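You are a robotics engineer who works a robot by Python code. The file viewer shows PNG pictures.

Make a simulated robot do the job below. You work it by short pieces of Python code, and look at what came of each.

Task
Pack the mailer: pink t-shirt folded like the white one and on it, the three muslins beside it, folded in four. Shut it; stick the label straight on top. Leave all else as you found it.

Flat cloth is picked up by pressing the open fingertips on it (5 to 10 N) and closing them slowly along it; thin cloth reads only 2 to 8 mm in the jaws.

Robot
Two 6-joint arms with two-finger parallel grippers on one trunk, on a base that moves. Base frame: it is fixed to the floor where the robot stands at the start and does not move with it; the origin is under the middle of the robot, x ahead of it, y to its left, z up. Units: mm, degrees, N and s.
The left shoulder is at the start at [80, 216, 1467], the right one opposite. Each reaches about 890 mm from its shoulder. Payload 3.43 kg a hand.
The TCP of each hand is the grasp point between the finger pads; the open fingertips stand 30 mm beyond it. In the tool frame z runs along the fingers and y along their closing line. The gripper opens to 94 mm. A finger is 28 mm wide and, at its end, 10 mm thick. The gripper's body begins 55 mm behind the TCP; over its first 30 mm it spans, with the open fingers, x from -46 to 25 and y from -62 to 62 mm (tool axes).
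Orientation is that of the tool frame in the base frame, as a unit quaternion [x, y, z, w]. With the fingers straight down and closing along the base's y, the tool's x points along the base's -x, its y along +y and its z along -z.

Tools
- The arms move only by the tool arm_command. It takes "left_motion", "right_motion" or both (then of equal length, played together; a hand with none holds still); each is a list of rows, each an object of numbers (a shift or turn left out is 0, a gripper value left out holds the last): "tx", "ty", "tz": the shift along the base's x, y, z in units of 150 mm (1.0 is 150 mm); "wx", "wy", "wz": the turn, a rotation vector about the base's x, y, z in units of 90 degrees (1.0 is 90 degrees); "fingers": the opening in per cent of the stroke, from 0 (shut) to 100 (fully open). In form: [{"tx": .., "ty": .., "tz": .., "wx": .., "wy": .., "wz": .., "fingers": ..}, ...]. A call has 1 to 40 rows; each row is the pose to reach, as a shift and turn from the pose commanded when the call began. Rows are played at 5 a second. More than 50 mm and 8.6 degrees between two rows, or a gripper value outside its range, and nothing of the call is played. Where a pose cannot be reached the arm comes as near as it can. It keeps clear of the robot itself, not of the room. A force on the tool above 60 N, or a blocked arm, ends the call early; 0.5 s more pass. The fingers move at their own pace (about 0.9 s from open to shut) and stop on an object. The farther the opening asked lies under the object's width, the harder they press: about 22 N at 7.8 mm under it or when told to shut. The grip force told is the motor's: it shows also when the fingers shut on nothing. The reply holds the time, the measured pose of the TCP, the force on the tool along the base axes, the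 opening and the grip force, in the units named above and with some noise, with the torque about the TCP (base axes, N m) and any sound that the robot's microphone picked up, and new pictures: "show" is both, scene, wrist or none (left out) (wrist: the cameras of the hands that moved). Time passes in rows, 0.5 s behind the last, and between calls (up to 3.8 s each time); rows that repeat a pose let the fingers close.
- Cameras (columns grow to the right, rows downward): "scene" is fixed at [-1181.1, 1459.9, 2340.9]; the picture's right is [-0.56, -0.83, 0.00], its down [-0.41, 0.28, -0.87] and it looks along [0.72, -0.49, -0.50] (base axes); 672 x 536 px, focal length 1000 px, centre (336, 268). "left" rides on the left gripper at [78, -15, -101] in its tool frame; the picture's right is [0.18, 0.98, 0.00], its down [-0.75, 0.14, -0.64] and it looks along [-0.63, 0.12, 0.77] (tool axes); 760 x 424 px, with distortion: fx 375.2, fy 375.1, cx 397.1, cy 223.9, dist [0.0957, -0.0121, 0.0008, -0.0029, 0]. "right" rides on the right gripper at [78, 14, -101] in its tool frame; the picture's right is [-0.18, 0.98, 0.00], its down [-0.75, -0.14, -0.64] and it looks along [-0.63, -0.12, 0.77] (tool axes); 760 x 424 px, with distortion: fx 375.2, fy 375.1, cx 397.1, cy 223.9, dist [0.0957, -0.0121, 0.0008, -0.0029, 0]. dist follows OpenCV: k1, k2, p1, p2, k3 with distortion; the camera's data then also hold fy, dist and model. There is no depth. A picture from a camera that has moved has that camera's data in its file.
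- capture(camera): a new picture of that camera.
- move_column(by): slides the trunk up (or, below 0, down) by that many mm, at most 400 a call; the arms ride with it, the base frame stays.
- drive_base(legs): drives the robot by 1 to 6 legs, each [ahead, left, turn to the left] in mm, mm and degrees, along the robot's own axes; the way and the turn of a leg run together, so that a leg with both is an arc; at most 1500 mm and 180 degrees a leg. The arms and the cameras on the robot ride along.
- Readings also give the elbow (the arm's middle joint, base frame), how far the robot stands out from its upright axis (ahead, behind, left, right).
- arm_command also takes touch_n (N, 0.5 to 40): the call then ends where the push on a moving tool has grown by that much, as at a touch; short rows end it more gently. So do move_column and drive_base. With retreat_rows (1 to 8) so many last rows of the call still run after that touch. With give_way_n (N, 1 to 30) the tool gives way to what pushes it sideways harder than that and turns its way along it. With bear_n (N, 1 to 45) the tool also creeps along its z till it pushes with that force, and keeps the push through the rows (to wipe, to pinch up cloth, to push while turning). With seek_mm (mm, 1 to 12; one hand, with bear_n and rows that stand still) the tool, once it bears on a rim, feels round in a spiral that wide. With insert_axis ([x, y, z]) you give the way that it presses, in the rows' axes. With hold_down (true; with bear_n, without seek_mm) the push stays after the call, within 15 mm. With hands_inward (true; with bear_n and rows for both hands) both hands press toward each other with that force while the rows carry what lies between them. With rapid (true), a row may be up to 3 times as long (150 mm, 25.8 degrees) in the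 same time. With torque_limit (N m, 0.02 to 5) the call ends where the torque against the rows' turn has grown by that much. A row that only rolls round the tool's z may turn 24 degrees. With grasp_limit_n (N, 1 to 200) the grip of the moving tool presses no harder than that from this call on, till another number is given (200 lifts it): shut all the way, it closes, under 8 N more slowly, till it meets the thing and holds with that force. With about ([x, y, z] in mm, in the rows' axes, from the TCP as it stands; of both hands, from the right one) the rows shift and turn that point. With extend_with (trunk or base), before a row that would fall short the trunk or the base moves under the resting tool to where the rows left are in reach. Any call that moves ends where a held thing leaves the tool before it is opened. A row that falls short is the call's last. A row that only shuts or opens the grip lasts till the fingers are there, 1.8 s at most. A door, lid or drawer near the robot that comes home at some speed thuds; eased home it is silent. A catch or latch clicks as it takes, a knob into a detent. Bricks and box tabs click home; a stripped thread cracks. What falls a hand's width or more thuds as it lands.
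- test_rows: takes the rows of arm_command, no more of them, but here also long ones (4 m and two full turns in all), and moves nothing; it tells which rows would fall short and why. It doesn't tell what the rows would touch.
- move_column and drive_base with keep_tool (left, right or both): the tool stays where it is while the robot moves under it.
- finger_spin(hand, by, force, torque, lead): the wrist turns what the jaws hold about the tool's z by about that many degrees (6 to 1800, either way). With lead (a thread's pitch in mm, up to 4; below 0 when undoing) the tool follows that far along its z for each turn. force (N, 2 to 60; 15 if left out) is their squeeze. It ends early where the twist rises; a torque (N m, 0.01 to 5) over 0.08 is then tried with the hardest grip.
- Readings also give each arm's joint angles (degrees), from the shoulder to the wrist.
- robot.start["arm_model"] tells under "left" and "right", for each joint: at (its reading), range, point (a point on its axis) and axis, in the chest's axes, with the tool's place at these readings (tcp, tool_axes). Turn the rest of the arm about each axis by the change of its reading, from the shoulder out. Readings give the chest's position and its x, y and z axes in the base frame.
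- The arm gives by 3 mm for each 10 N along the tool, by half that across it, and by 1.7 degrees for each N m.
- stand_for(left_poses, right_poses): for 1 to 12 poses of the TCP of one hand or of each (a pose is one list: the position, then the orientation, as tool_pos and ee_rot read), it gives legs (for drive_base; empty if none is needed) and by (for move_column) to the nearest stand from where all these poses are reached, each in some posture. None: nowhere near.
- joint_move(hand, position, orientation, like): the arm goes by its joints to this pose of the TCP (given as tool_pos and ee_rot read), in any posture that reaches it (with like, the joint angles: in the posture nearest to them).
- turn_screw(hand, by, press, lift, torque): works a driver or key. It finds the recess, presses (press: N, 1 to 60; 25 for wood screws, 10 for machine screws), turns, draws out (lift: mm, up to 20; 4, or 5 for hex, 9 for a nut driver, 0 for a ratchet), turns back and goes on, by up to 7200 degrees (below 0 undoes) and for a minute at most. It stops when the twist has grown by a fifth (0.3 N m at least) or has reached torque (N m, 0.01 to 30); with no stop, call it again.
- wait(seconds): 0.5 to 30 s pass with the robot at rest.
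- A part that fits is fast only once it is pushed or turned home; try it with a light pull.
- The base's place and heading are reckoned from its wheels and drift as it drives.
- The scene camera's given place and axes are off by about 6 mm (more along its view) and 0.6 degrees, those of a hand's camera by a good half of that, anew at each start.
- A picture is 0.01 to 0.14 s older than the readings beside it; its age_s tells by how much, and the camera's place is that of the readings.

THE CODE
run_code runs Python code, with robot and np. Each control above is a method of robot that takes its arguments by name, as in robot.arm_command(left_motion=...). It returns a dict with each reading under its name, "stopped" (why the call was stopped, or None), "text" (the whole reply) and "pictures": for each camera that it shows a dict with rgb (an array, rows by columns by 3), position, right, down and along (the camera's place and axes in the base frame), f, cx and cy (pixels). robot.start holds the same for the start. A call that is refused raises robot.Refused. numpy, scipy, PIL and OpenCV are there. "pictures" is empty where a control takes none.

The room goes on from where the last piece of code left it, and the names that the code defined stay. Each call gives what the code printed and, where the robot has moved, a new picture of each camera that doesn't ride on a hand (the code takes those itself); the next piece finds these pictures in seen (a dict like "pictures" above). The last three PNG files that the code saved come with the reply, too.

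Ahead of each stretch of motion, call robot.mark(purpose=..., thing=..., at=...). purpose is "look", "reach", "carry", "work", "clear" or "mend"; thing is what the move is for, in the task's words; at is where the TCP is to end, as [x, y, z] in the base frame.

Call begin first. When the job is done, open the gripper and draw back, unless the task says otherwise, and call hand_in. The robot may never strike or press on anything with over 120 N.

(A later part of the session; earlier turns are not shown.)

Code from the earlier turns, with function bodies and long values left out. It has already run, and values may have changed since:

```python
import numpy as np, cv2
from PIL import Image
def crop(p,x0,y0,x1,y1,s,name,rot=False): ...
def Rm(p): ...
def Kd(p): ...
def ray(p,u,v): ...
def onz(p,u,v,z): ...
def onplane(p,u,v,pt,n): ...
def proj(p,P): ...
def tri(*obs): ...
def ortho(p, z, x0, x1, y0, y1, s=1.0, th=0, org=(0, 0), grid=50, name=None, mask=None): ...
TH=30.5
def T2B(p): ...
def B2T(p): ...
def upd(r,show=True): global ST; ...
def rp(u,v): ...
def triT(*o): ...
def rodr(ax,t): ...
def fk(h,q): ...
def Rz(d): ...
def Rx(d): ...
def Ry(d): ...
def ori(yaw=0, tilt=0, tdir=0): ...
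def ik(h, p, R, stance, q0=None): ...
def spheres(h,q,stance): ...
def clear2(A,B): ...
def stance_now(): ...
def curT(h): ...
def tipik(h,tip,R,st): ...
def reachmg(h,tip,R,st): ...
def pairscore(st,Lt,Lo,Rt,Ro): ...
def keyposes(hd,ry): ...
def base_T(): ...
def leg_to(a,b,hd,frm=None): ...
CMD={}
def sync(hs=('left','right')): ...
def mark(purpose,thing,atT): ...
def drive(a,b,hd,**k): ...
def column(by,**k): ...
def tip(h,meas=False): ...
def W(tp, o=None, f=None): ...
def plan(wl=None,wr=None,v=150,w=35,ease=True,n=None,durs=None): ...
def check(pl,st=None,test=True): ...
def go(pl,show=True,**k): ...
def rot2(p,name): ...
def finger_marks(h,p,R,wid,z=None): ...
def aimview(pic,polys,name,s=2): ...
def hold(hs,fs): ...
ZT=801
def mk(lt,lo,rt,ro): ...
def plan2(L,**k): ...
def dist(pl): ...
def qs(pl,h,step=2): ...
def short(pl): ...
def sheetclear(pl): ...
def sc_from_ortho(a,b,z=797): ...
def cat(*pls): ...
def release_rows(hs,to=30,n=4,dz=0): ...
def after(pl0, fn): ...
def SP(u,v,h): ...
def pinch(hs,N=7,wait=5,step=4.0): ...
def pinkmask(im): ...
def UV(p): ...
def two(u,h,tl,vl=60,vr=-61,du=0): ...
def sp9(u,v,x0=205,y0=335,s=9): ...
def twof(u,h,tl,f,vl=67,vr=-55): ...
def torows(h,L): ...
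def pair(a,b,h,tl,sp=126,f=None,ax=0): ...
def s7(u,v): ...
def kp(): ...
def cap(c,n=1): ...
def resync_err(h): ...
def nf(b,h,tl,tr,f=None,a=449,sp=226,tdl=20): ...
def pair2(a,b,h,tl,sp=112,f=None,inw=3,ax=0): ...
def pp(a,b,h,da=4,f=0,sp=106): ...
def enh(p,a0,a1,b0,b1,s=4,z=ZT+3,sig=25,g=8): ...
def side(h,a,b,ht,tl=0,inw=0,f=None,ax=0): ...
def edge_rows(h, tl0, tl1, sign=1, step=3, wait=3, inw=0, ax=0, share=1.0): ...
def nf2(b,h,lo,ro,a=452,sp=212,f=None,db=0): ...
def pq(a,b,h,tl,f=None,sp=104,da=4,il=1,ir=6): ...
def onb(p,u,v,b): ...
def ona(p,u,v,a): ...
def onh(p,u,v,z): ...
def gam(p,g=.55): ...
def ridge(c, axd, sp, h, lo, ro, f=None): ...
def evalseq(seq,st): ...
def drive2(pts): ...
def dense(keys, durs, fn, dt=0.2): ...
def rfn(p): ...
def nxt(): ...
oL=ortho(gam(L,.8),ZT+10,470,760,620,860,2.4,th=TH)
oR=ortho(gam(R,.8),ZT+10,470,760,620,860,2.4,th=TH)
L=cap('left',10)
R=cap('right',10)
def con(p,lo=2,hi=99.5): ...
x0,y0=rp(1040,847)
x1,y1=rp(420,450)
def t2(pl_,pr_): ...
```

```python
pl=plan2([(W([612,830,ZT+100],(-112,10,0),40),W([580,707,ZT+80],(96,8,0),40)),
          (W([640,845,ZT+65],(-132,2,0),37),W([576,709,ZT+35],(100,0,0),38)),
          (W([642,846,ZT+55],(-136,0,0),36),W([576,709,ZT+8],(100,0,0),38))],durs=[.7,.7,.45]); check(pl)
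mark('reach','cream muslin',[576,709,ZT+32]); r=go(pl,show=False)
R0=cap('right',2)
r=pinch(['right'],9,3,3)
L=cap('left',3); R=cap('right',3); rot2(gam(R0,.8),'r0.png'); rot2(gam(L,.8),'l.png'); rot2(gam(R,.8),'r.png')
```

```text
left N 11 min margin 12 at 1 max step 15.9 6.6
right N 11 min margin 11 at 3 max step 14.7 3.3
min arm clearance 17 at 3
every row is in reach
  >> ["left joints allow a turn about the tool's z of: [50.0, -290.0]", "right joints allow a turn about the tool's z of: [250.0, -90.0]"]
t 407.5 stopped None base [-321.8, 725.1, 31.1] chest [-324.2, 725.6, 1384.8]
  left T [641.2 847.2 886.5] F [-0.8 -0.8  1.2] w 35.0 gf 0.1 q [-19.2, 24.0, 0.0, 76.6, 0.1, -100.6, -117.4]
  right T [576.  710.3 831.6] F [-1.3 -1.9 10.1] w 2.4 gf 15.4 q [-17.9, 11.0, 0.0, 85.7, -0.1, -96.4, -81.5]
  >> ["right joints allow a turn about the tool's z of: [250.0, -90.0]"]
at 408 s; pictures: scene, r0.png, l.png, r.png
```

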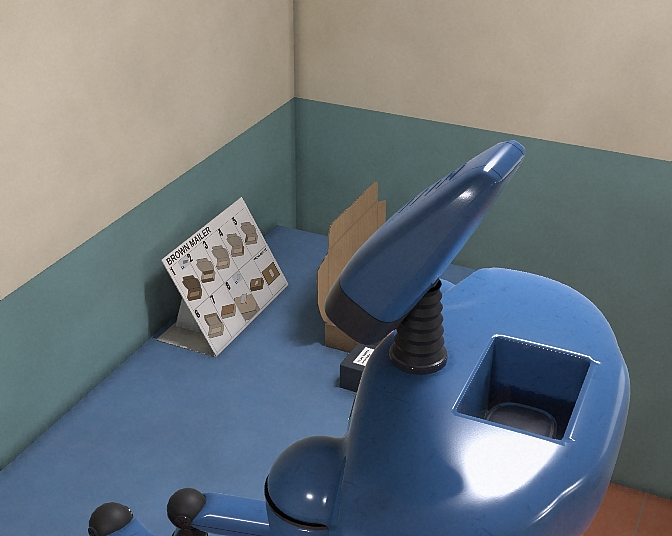

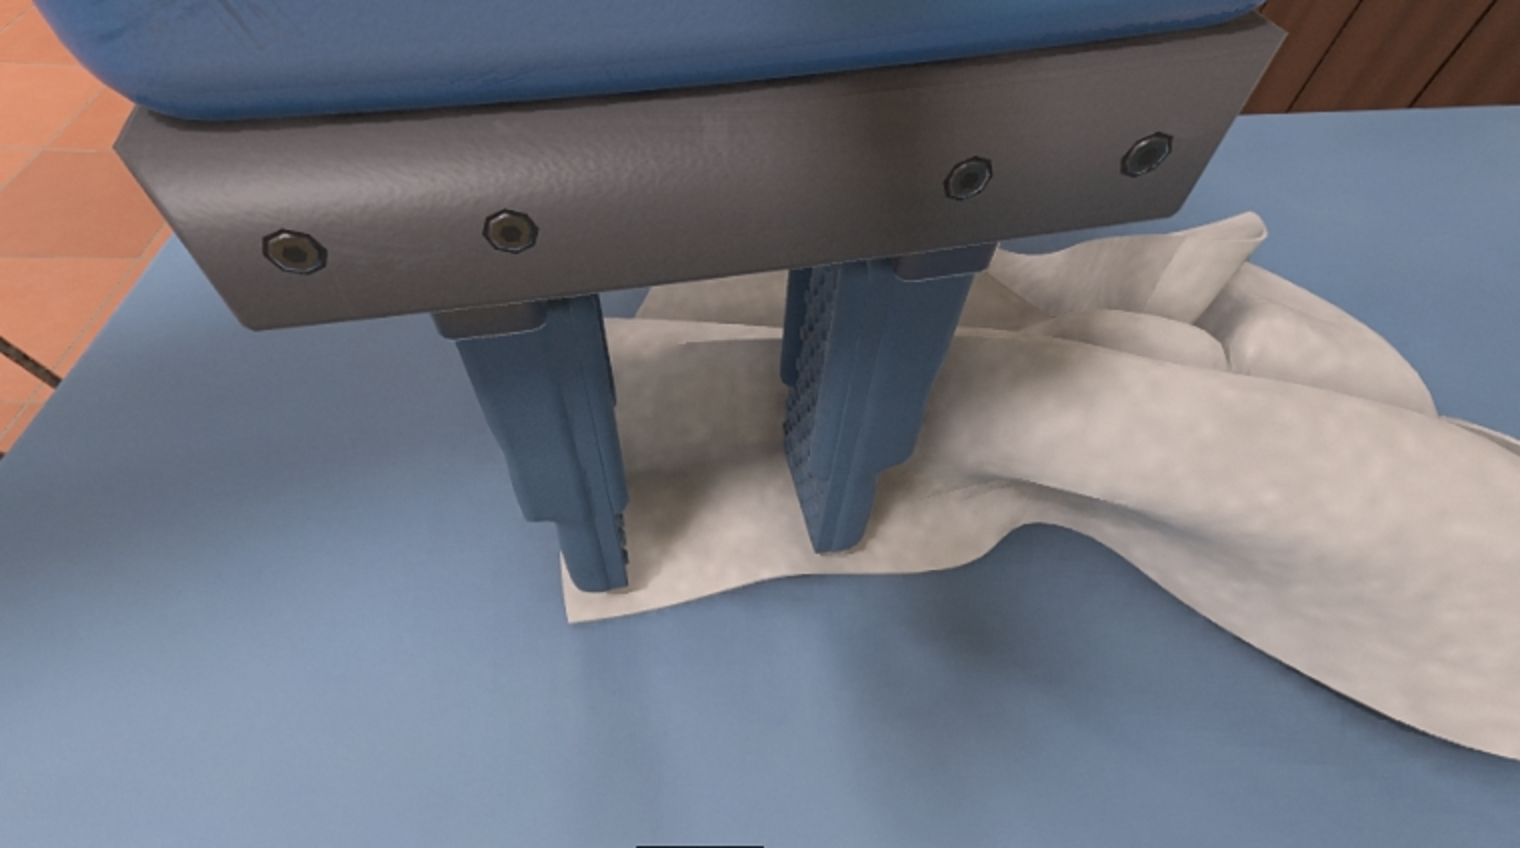

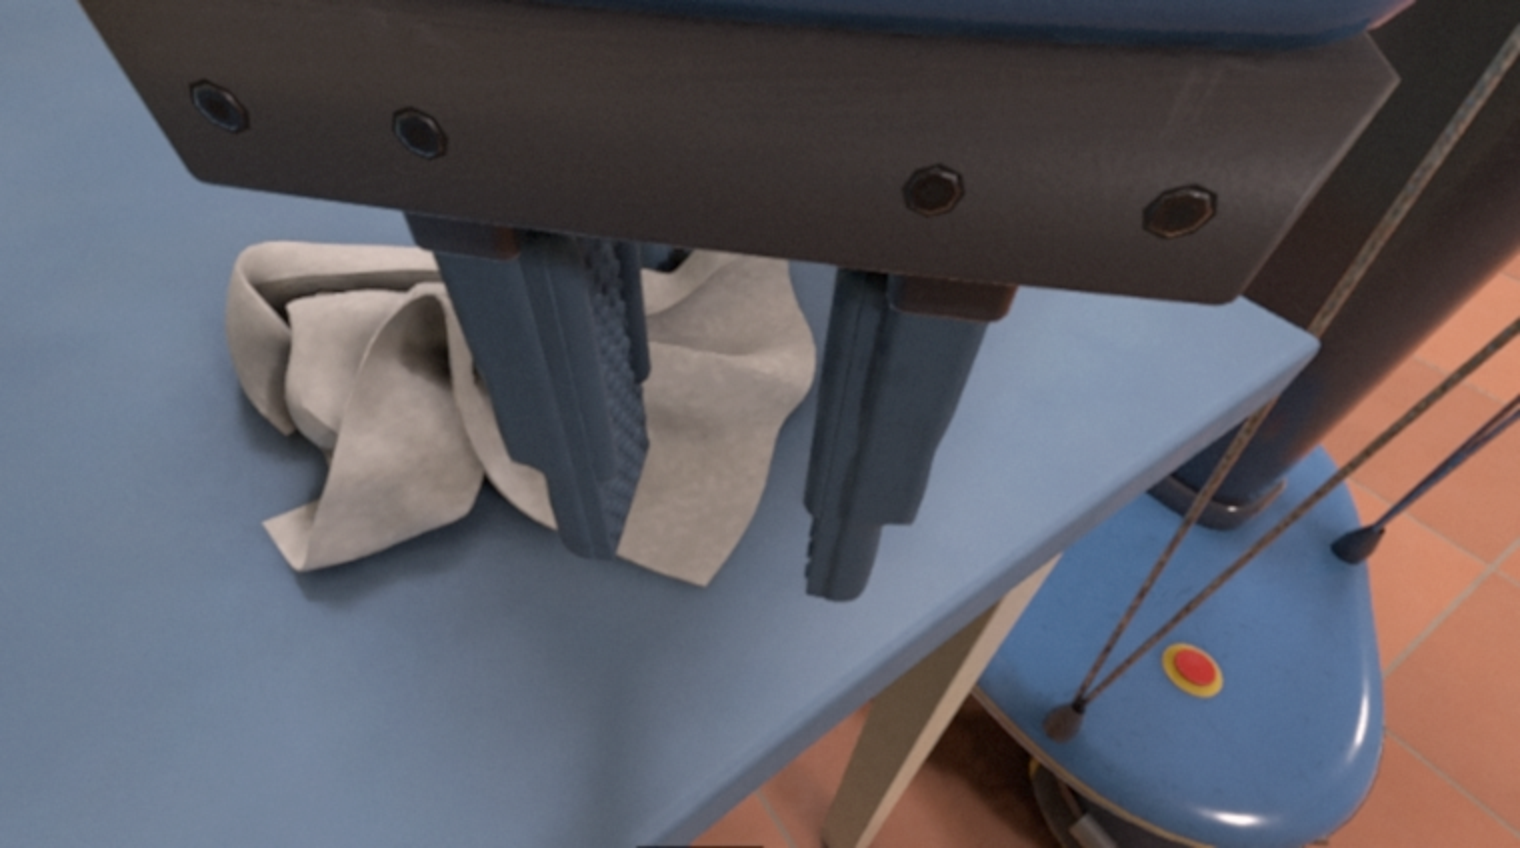

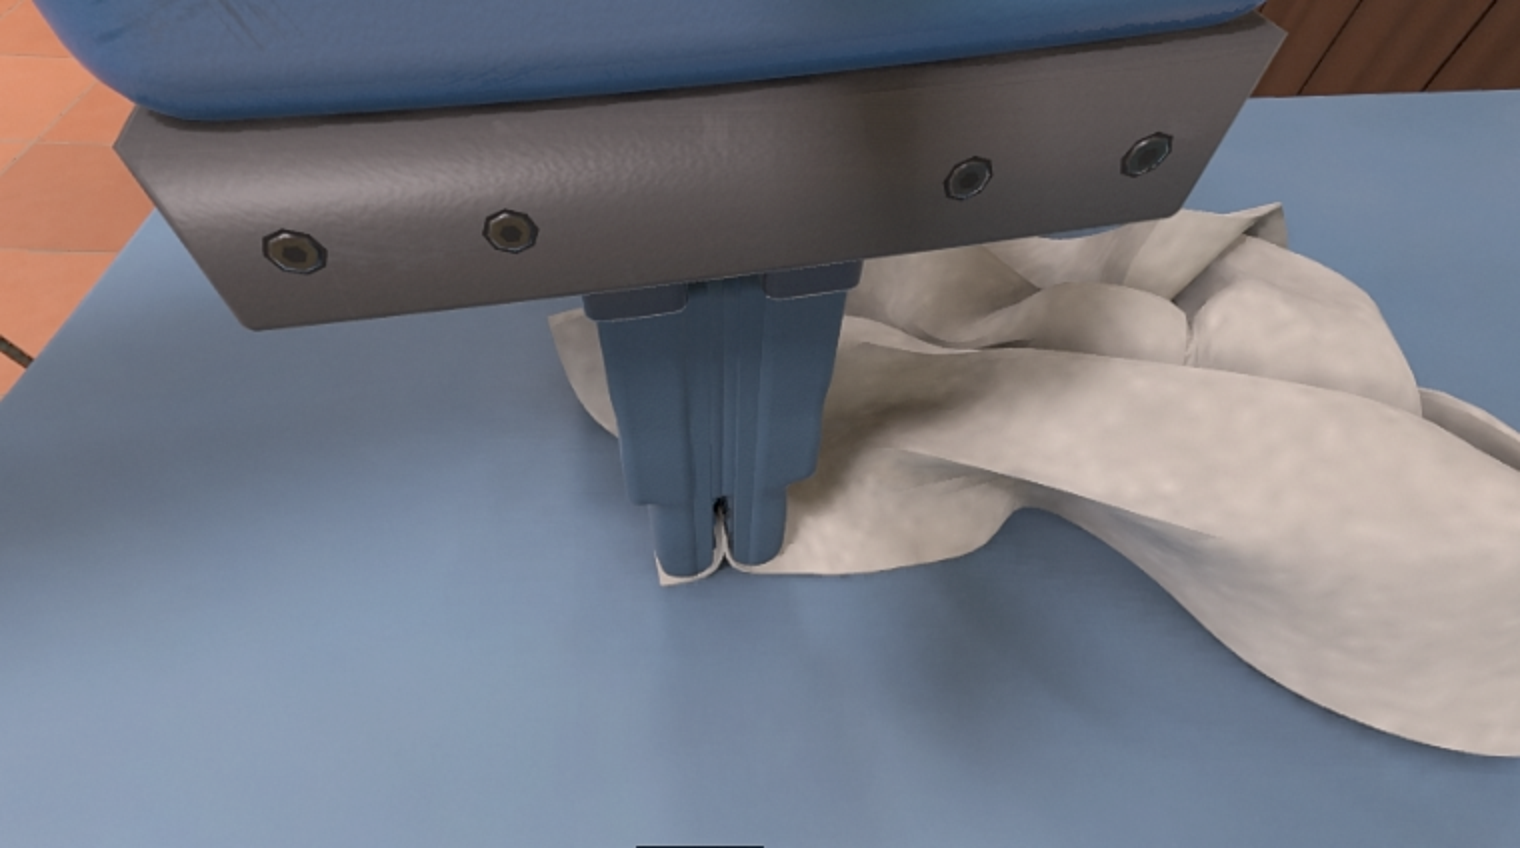

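```python
C1=onh(L,706,586,803); e=onh(L,768,480,803)-C1; s=onh(L,600,548,803)-C1
e/=np.linalg.norm(e); s/=np.linalg.norm(s); print(C1,np.degrees(np.arctan2(e[1],e[0])),np.degrees(np.arctan2(s[1],s[0])))
P=C1+17*e+29*s; print(P)
pl=plan2([(W([641,830,ZT+48],(-136,0,0),36),W([568,690,ZT+14],(98,0,0),0)),(W([P[0],P[1],ZT+30],(-138,0,0),36),W([556,668,ZT+20],(96,0,0),0))],v=60); check(pl)
mark('reach','cream muslin',[P[0],P[1],ZT+32]); r=go(pl)
L=cap('left',3); rot2(gam(L,.8),'l.png')
aimview(gam(L,.8),finger_marks('left',*CMD['left'],36,803),'a.png')
```

```text
[638.9 835.9 803. ] -153.11341864122102 -56.31216264101741
[639.8 804.1 803. ]
left N 7 min margin 15 at 0 max step 10.0 0.6
right N 7 min margin 14 at 4 max step 9.6 0.8
min arm clearance 36 at 5
every row is in reach
t 409.4 stopped None base [-321.8, 725.1, 31.1] chest [-322.7, 726.3, 1384.7]
  left T [639.7 805.  860.5] F [-1.   0.7  0.1] w 35.0 gf 0.1 q [-23.8, 26.3, 0.0, 68.4, 0.0, -94.9, -114.8]
  right T [555.6 667.8 846. ] F [-0.8  1.  -0.8] w 2.1 gf 15.3 q [-12.9, 6.3, 0.0, 94.5, 0.0, -101.1, -82.2]
  >> ["left joints allow a turn about the tool's z of: [50.0, -280.0]", "right joints allow a turn about the tool's z of: [250.0, -90.0]"]
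at 409 s; pictures: scene, l.png, a.png
```

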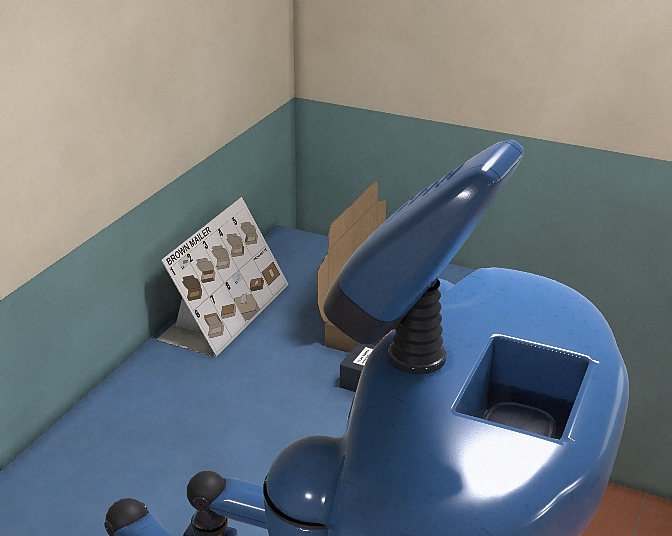

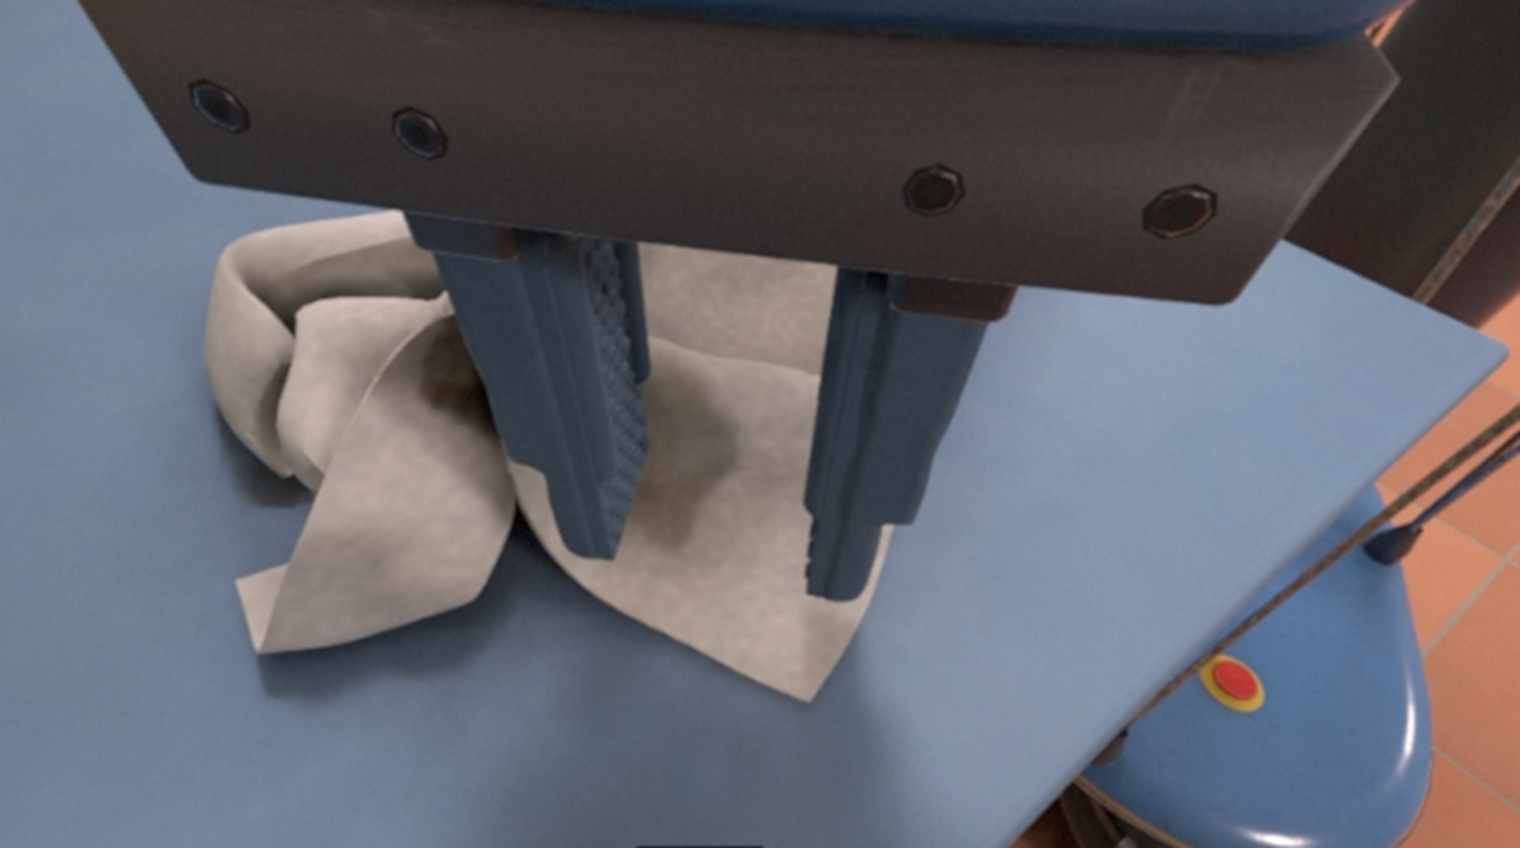

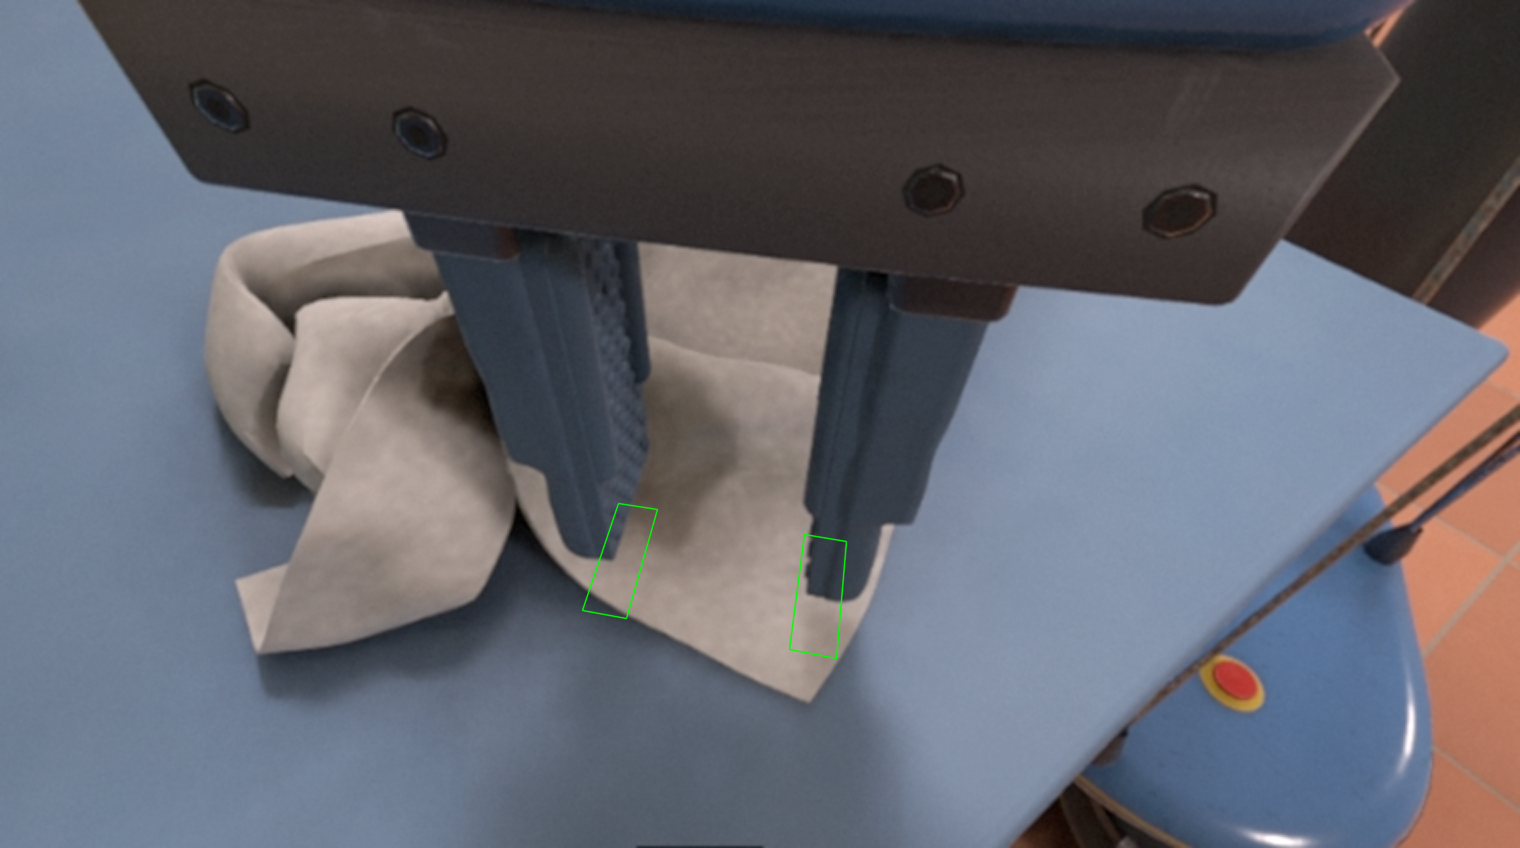

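```python
pl=plan([W([P[0],P[1],ZT+8],(-138,0,0),36)],None,v=60); r=go(pl,show=False)
r=pinch(['left'],9,3,3)
L=cap('left',3); rot2(gam(L,.8),'l.png')
```

```text
>> ["left joints allow a turn about the tool's z of: [50.0, -280.0]"]
t 420.5 stopped None base [-321.8, 725.1, 31.1] chest [-324.2, 725.6, 1384.8]
  left T [640.7 804.5 831.9] F [-0.8  1.2 10.3] w 1.8 gf 7.6 q [-23.8, 27.1, 0.0, 61.8, -0.1, -89.0, -114.9]
  right T [554.8 668.  846.5] F [-1.1  0.9 -0.9] w 2.1 gf 15.8 q [-13.0, 6.3, 0.0, 94.4, 0.0, -101.1, -82.2]
  >> ["left joints allow a turn about the tool's z of: [50.0, -280.0]"]
at 421 s; pictures: scene, l.png
```

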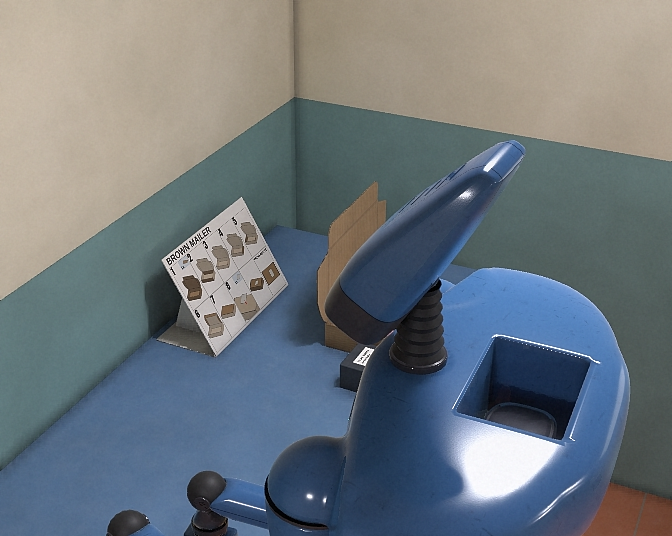

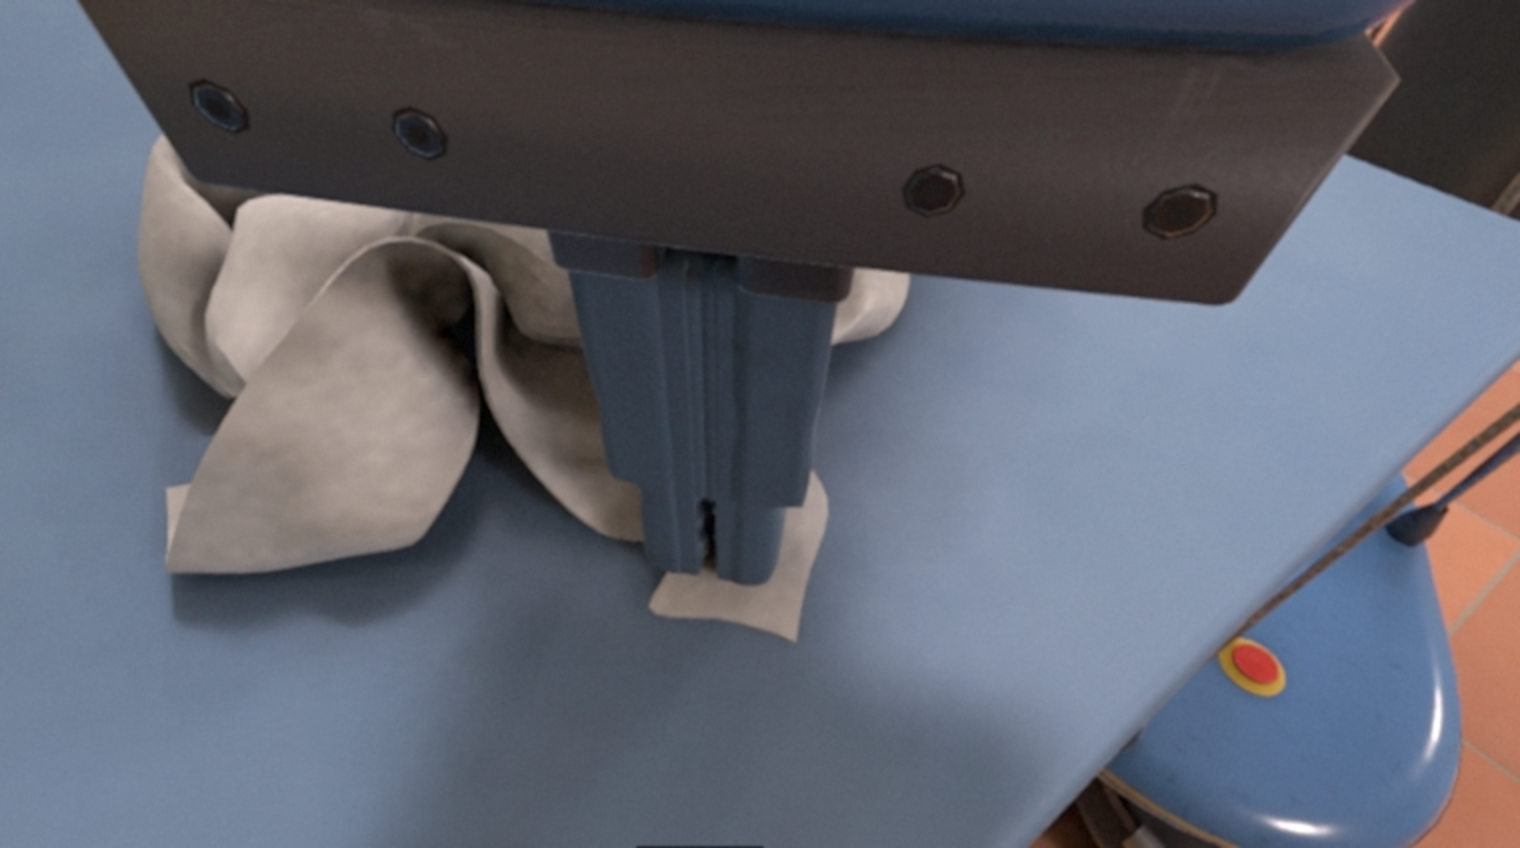

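```python
pl=plan2([(W([640,806,ZT+25],(-134,0,0)),W([565,662,ZT+35],(92,1,0))),(W([636,808,ZT+70],(-120,4,0)),W([585,640,ZT+70],(85,4,0)))],v=55); check(pl)
mark('work','cream muslin',[636,808,ZT+100]); r=go(pl)
L=cap('left',2); R=cap('right',2); rot2(gam(L,.8),'l.png'); rot2(gam(R,.8),'r.png')
```

```text
left N 9 min margin 15 at 8 max step 9.2 2.9
right N 9 min margin 9 at 7 max step 9.5 1.6
min arm clearance 38 at 0
every row is in reach
t 422.9 stopped None base [-321.8, 725.1, 31.1] chest [-322.8, 726.3, 1384.7]
  left T [632.6 808.7 896.2] F [-0.5  1.3 -1. ] w 1.8 gf 7.4 q [-24.3, 22.7, 0.0, 80.4, -1.5, -99.4, -96.7]
  right T [583.1 639.2 896.4] F [-0.5  0.2 -0.6] w 2.1 gf 15.9 q [-8.4, 8.6, 0.0, 100.5, -0.6, -105.8, -76.1]
  >> ["left joints allow a turn about the tool's z of: [70.0, -260.0]", "right joints allow a turn about the tool's z of: [240.0, -90.0]"]
at 423 s; pictures: scene, l.png, r.png
```

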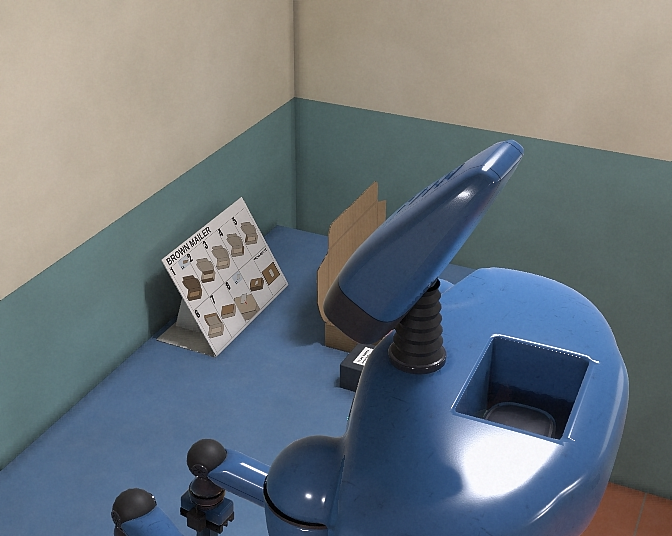

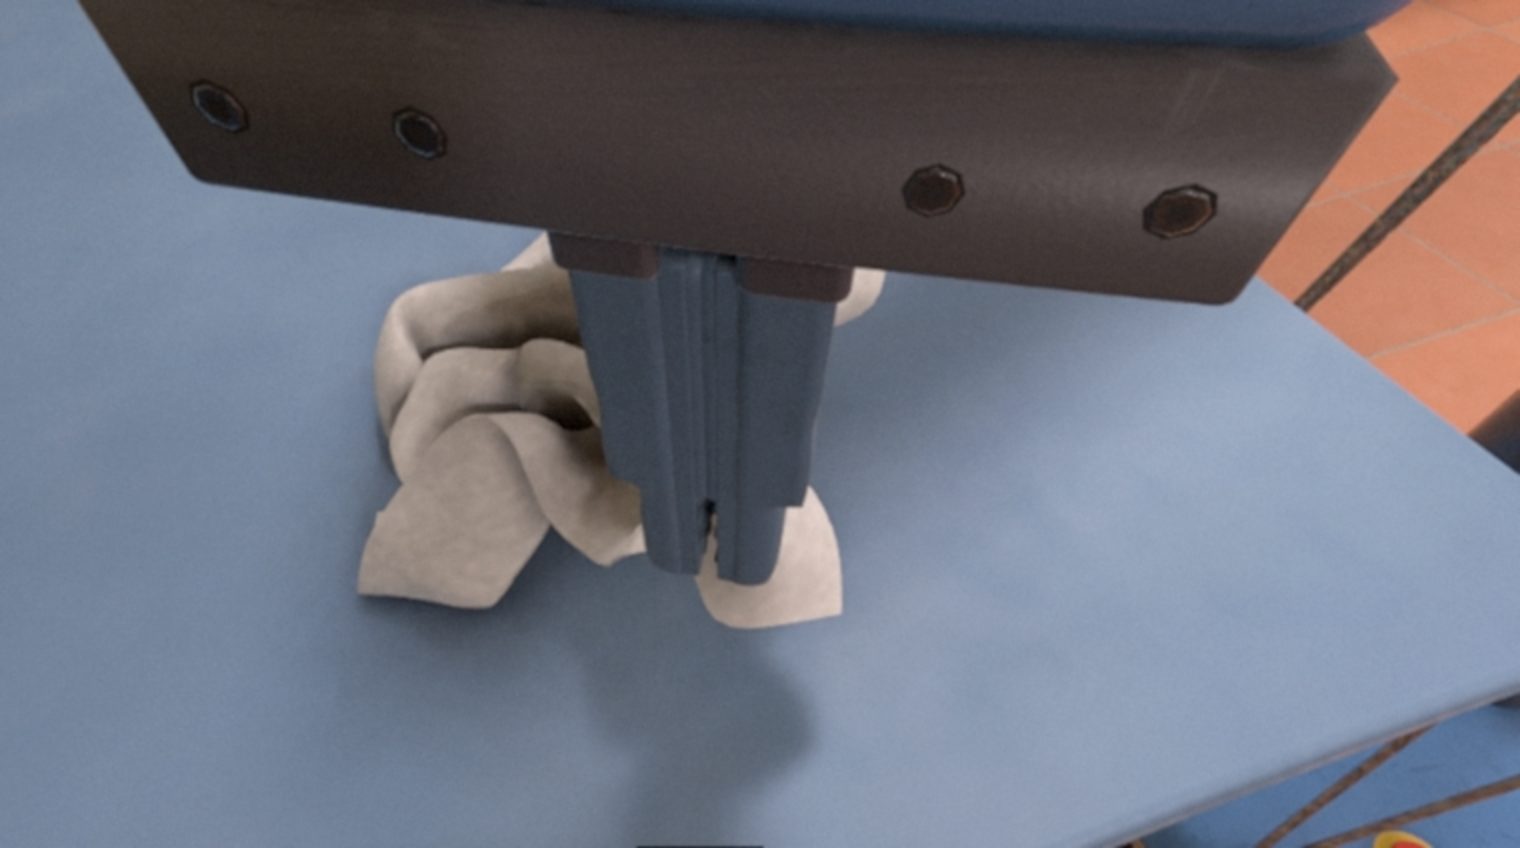

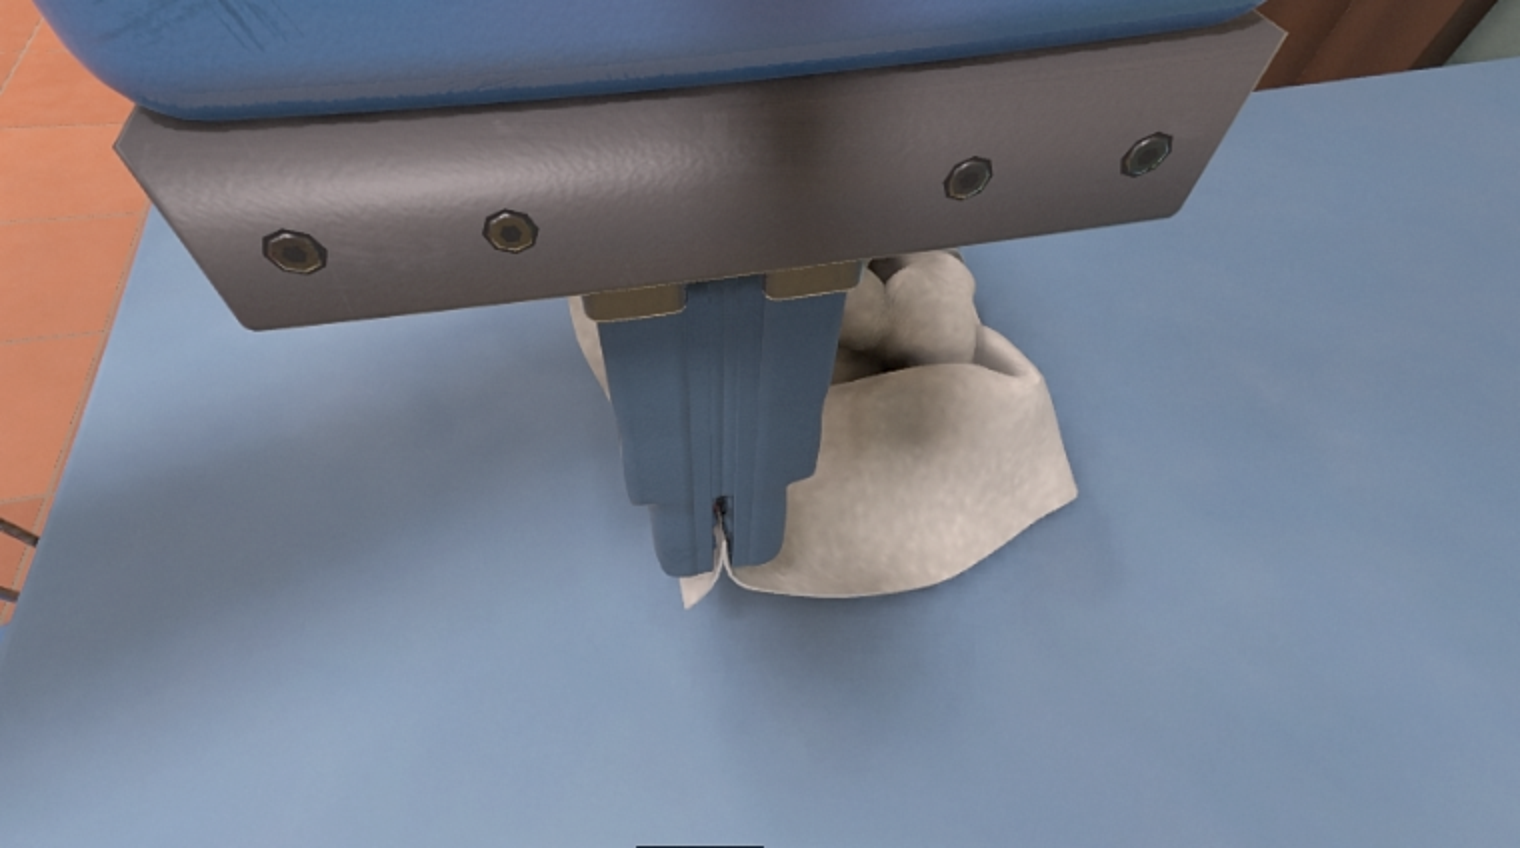

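```python
pl=plan2([(W([655,815,ZT+140],(-103,12,0)),W([632,627,ZT+140],(86,12,0))),(side('left',690,822,205,20),side('right',686,625,205,20)),(side('left',712,824,238,24),side('right',712,625,238,24))],v=100,w=28); check(pl)
mark('work','cream muslin',[700,824,ZT+265]); r=go(pl)
L=cap('left',1); R=cap('right',1); rot2(gam(L,.8),'l.png'); rot2(gam(R,.8),'r.png')
```

```text
left N 13 min margin 9 at 7 max step 16.1 4.0
right N 13 min margin 6 at 5 max step 17.7 1.9
min arm clearance 67 at 0
every row is in reach
t 426.0 stopped None base [-321.8, 725.1, 31.1] chest [-323.0, 726.2, 1384.7]
  left T [ 698.7  824.2 1061.3] F [ 0.5 -1.   1.3] w 1.8 gf 7.5 q [-22.7, 29.0, 0.0, 98.4, -8.8, -104.6, -71.9]
  right T [ 699.2  624.9 1061.7] F [-0.2  0.  -0.5] w 2.1 gf 15.4 q [-5.7, 24.1, 0.0, 106.8, -2.8, -107.2, -85.1]
  >> ["left joints allow a turn about the tool's z of: [100.0, -240.0]", "right joints allow a turn about the tool's z of: [250.0, -80.0]"]
at 426 s; pictures: scene, l.png, r.png
```

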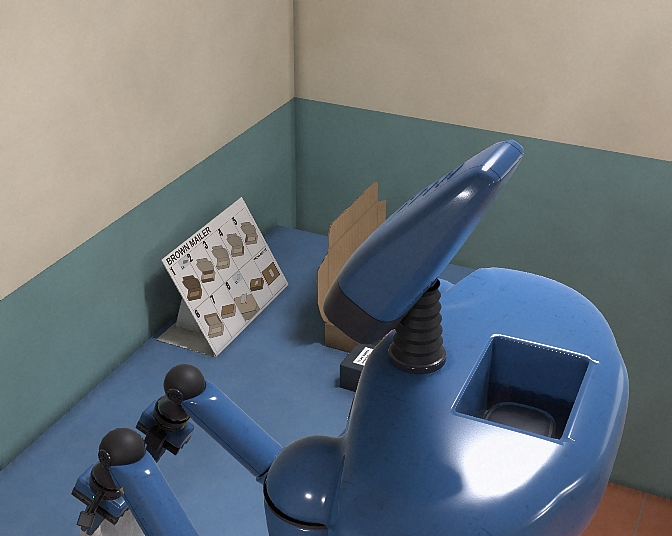

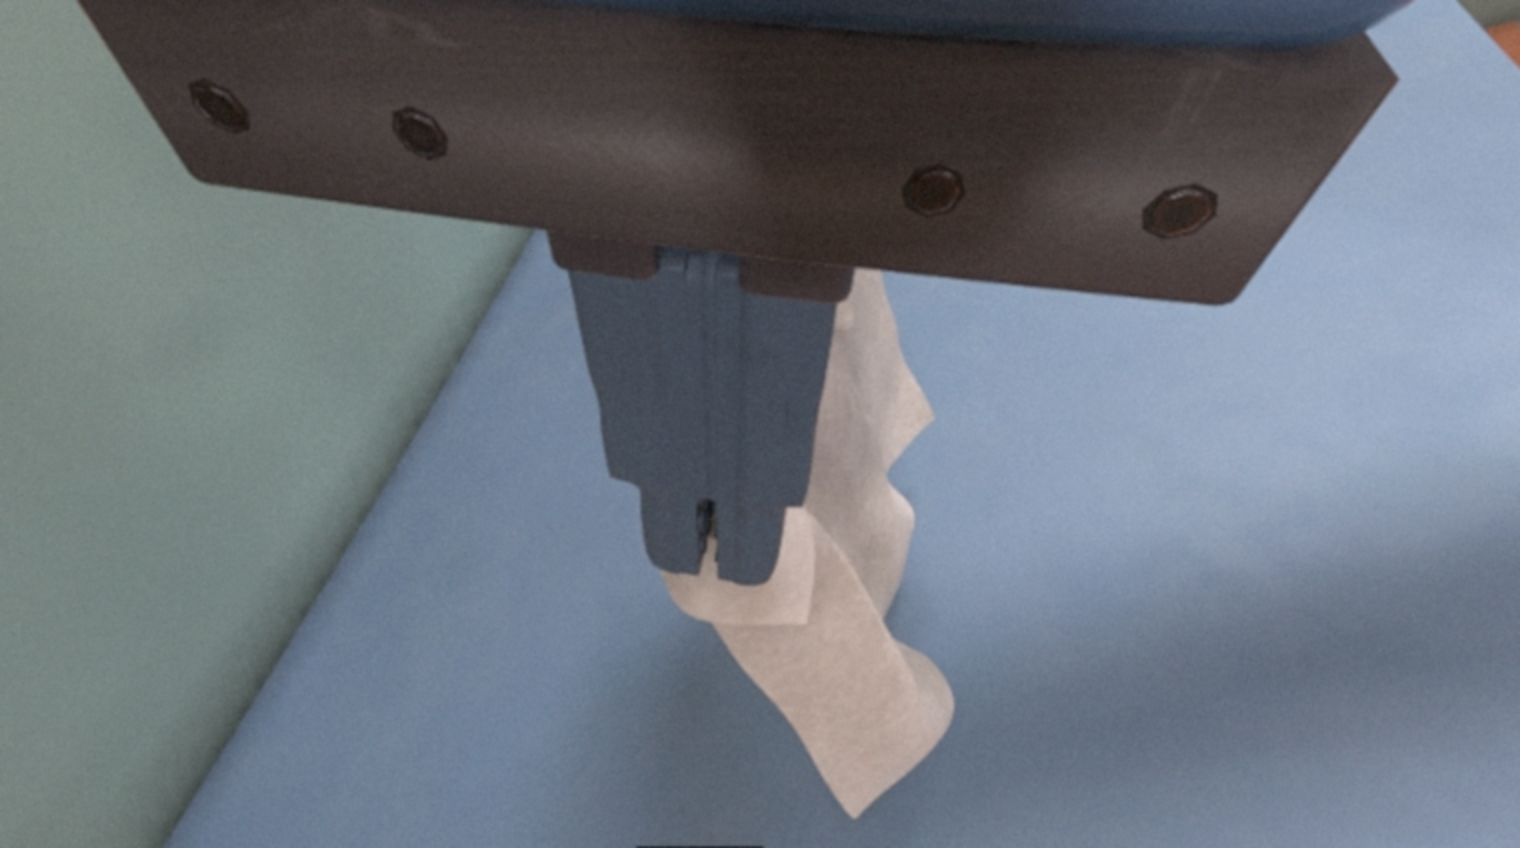

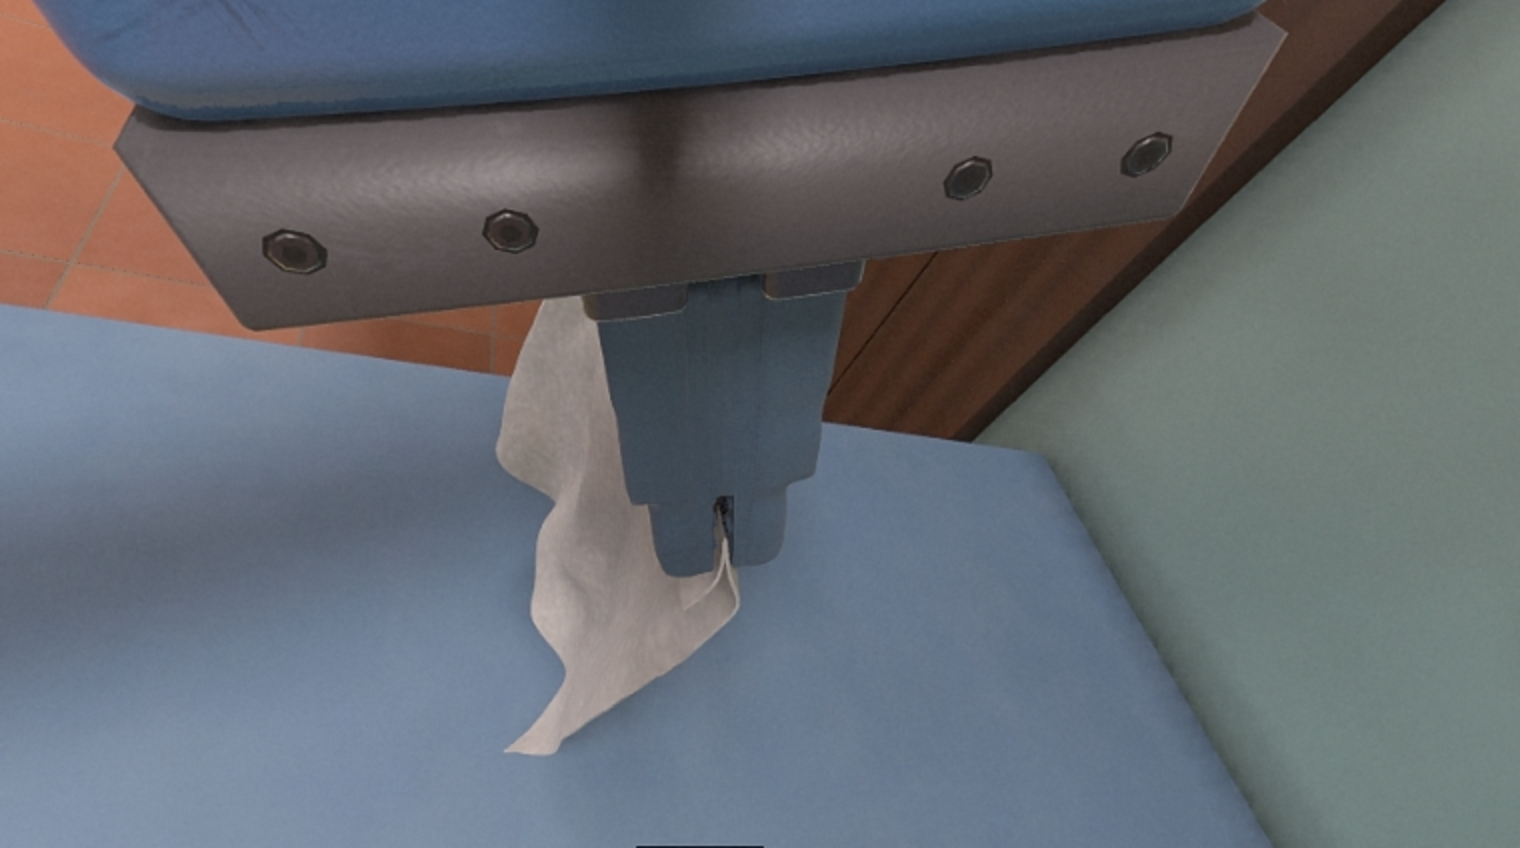

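```python
mark('carry','cream muslin',[700,460,ZT+265])
r=drive(92,430,0)
L=cap('left',1); R=cap('right',1); rot2(gam(L,.8),'l.png'); rot2(gam(R,.8),'r.png')
S=cap('scene',3); crop(S,150,300,350,500,4,'s.png')
print(tip('left',True),tip('right',True))
```

```text
t 429.5 stopped None base [-138.6, 420.6, 29.9] chest [-138.1, 419.7, 1384.7]
  left T [ 703.1  454.1 1061.6] F [0.6 0.4 1.3] w 1.8 gf 7.6 q [-22.7, 29.0, 0.0, 98.4, -8.7, -104.7, -71.9]
  right T [ 699.6  254.3 1061.2] F [-0.4  2.   0. ] w 2.1 gf 16.1 q [-5.7, 24.3, 0.0, 106.6, -2.7, -107.3, -85.1]
base T [ 94.  432.7  -0.6]
[ 715.3  453.7 1034.2] [ 711.6  254.1 1033.7]
at 430 s; pictures: scene, l.png, r.png, s.png
```

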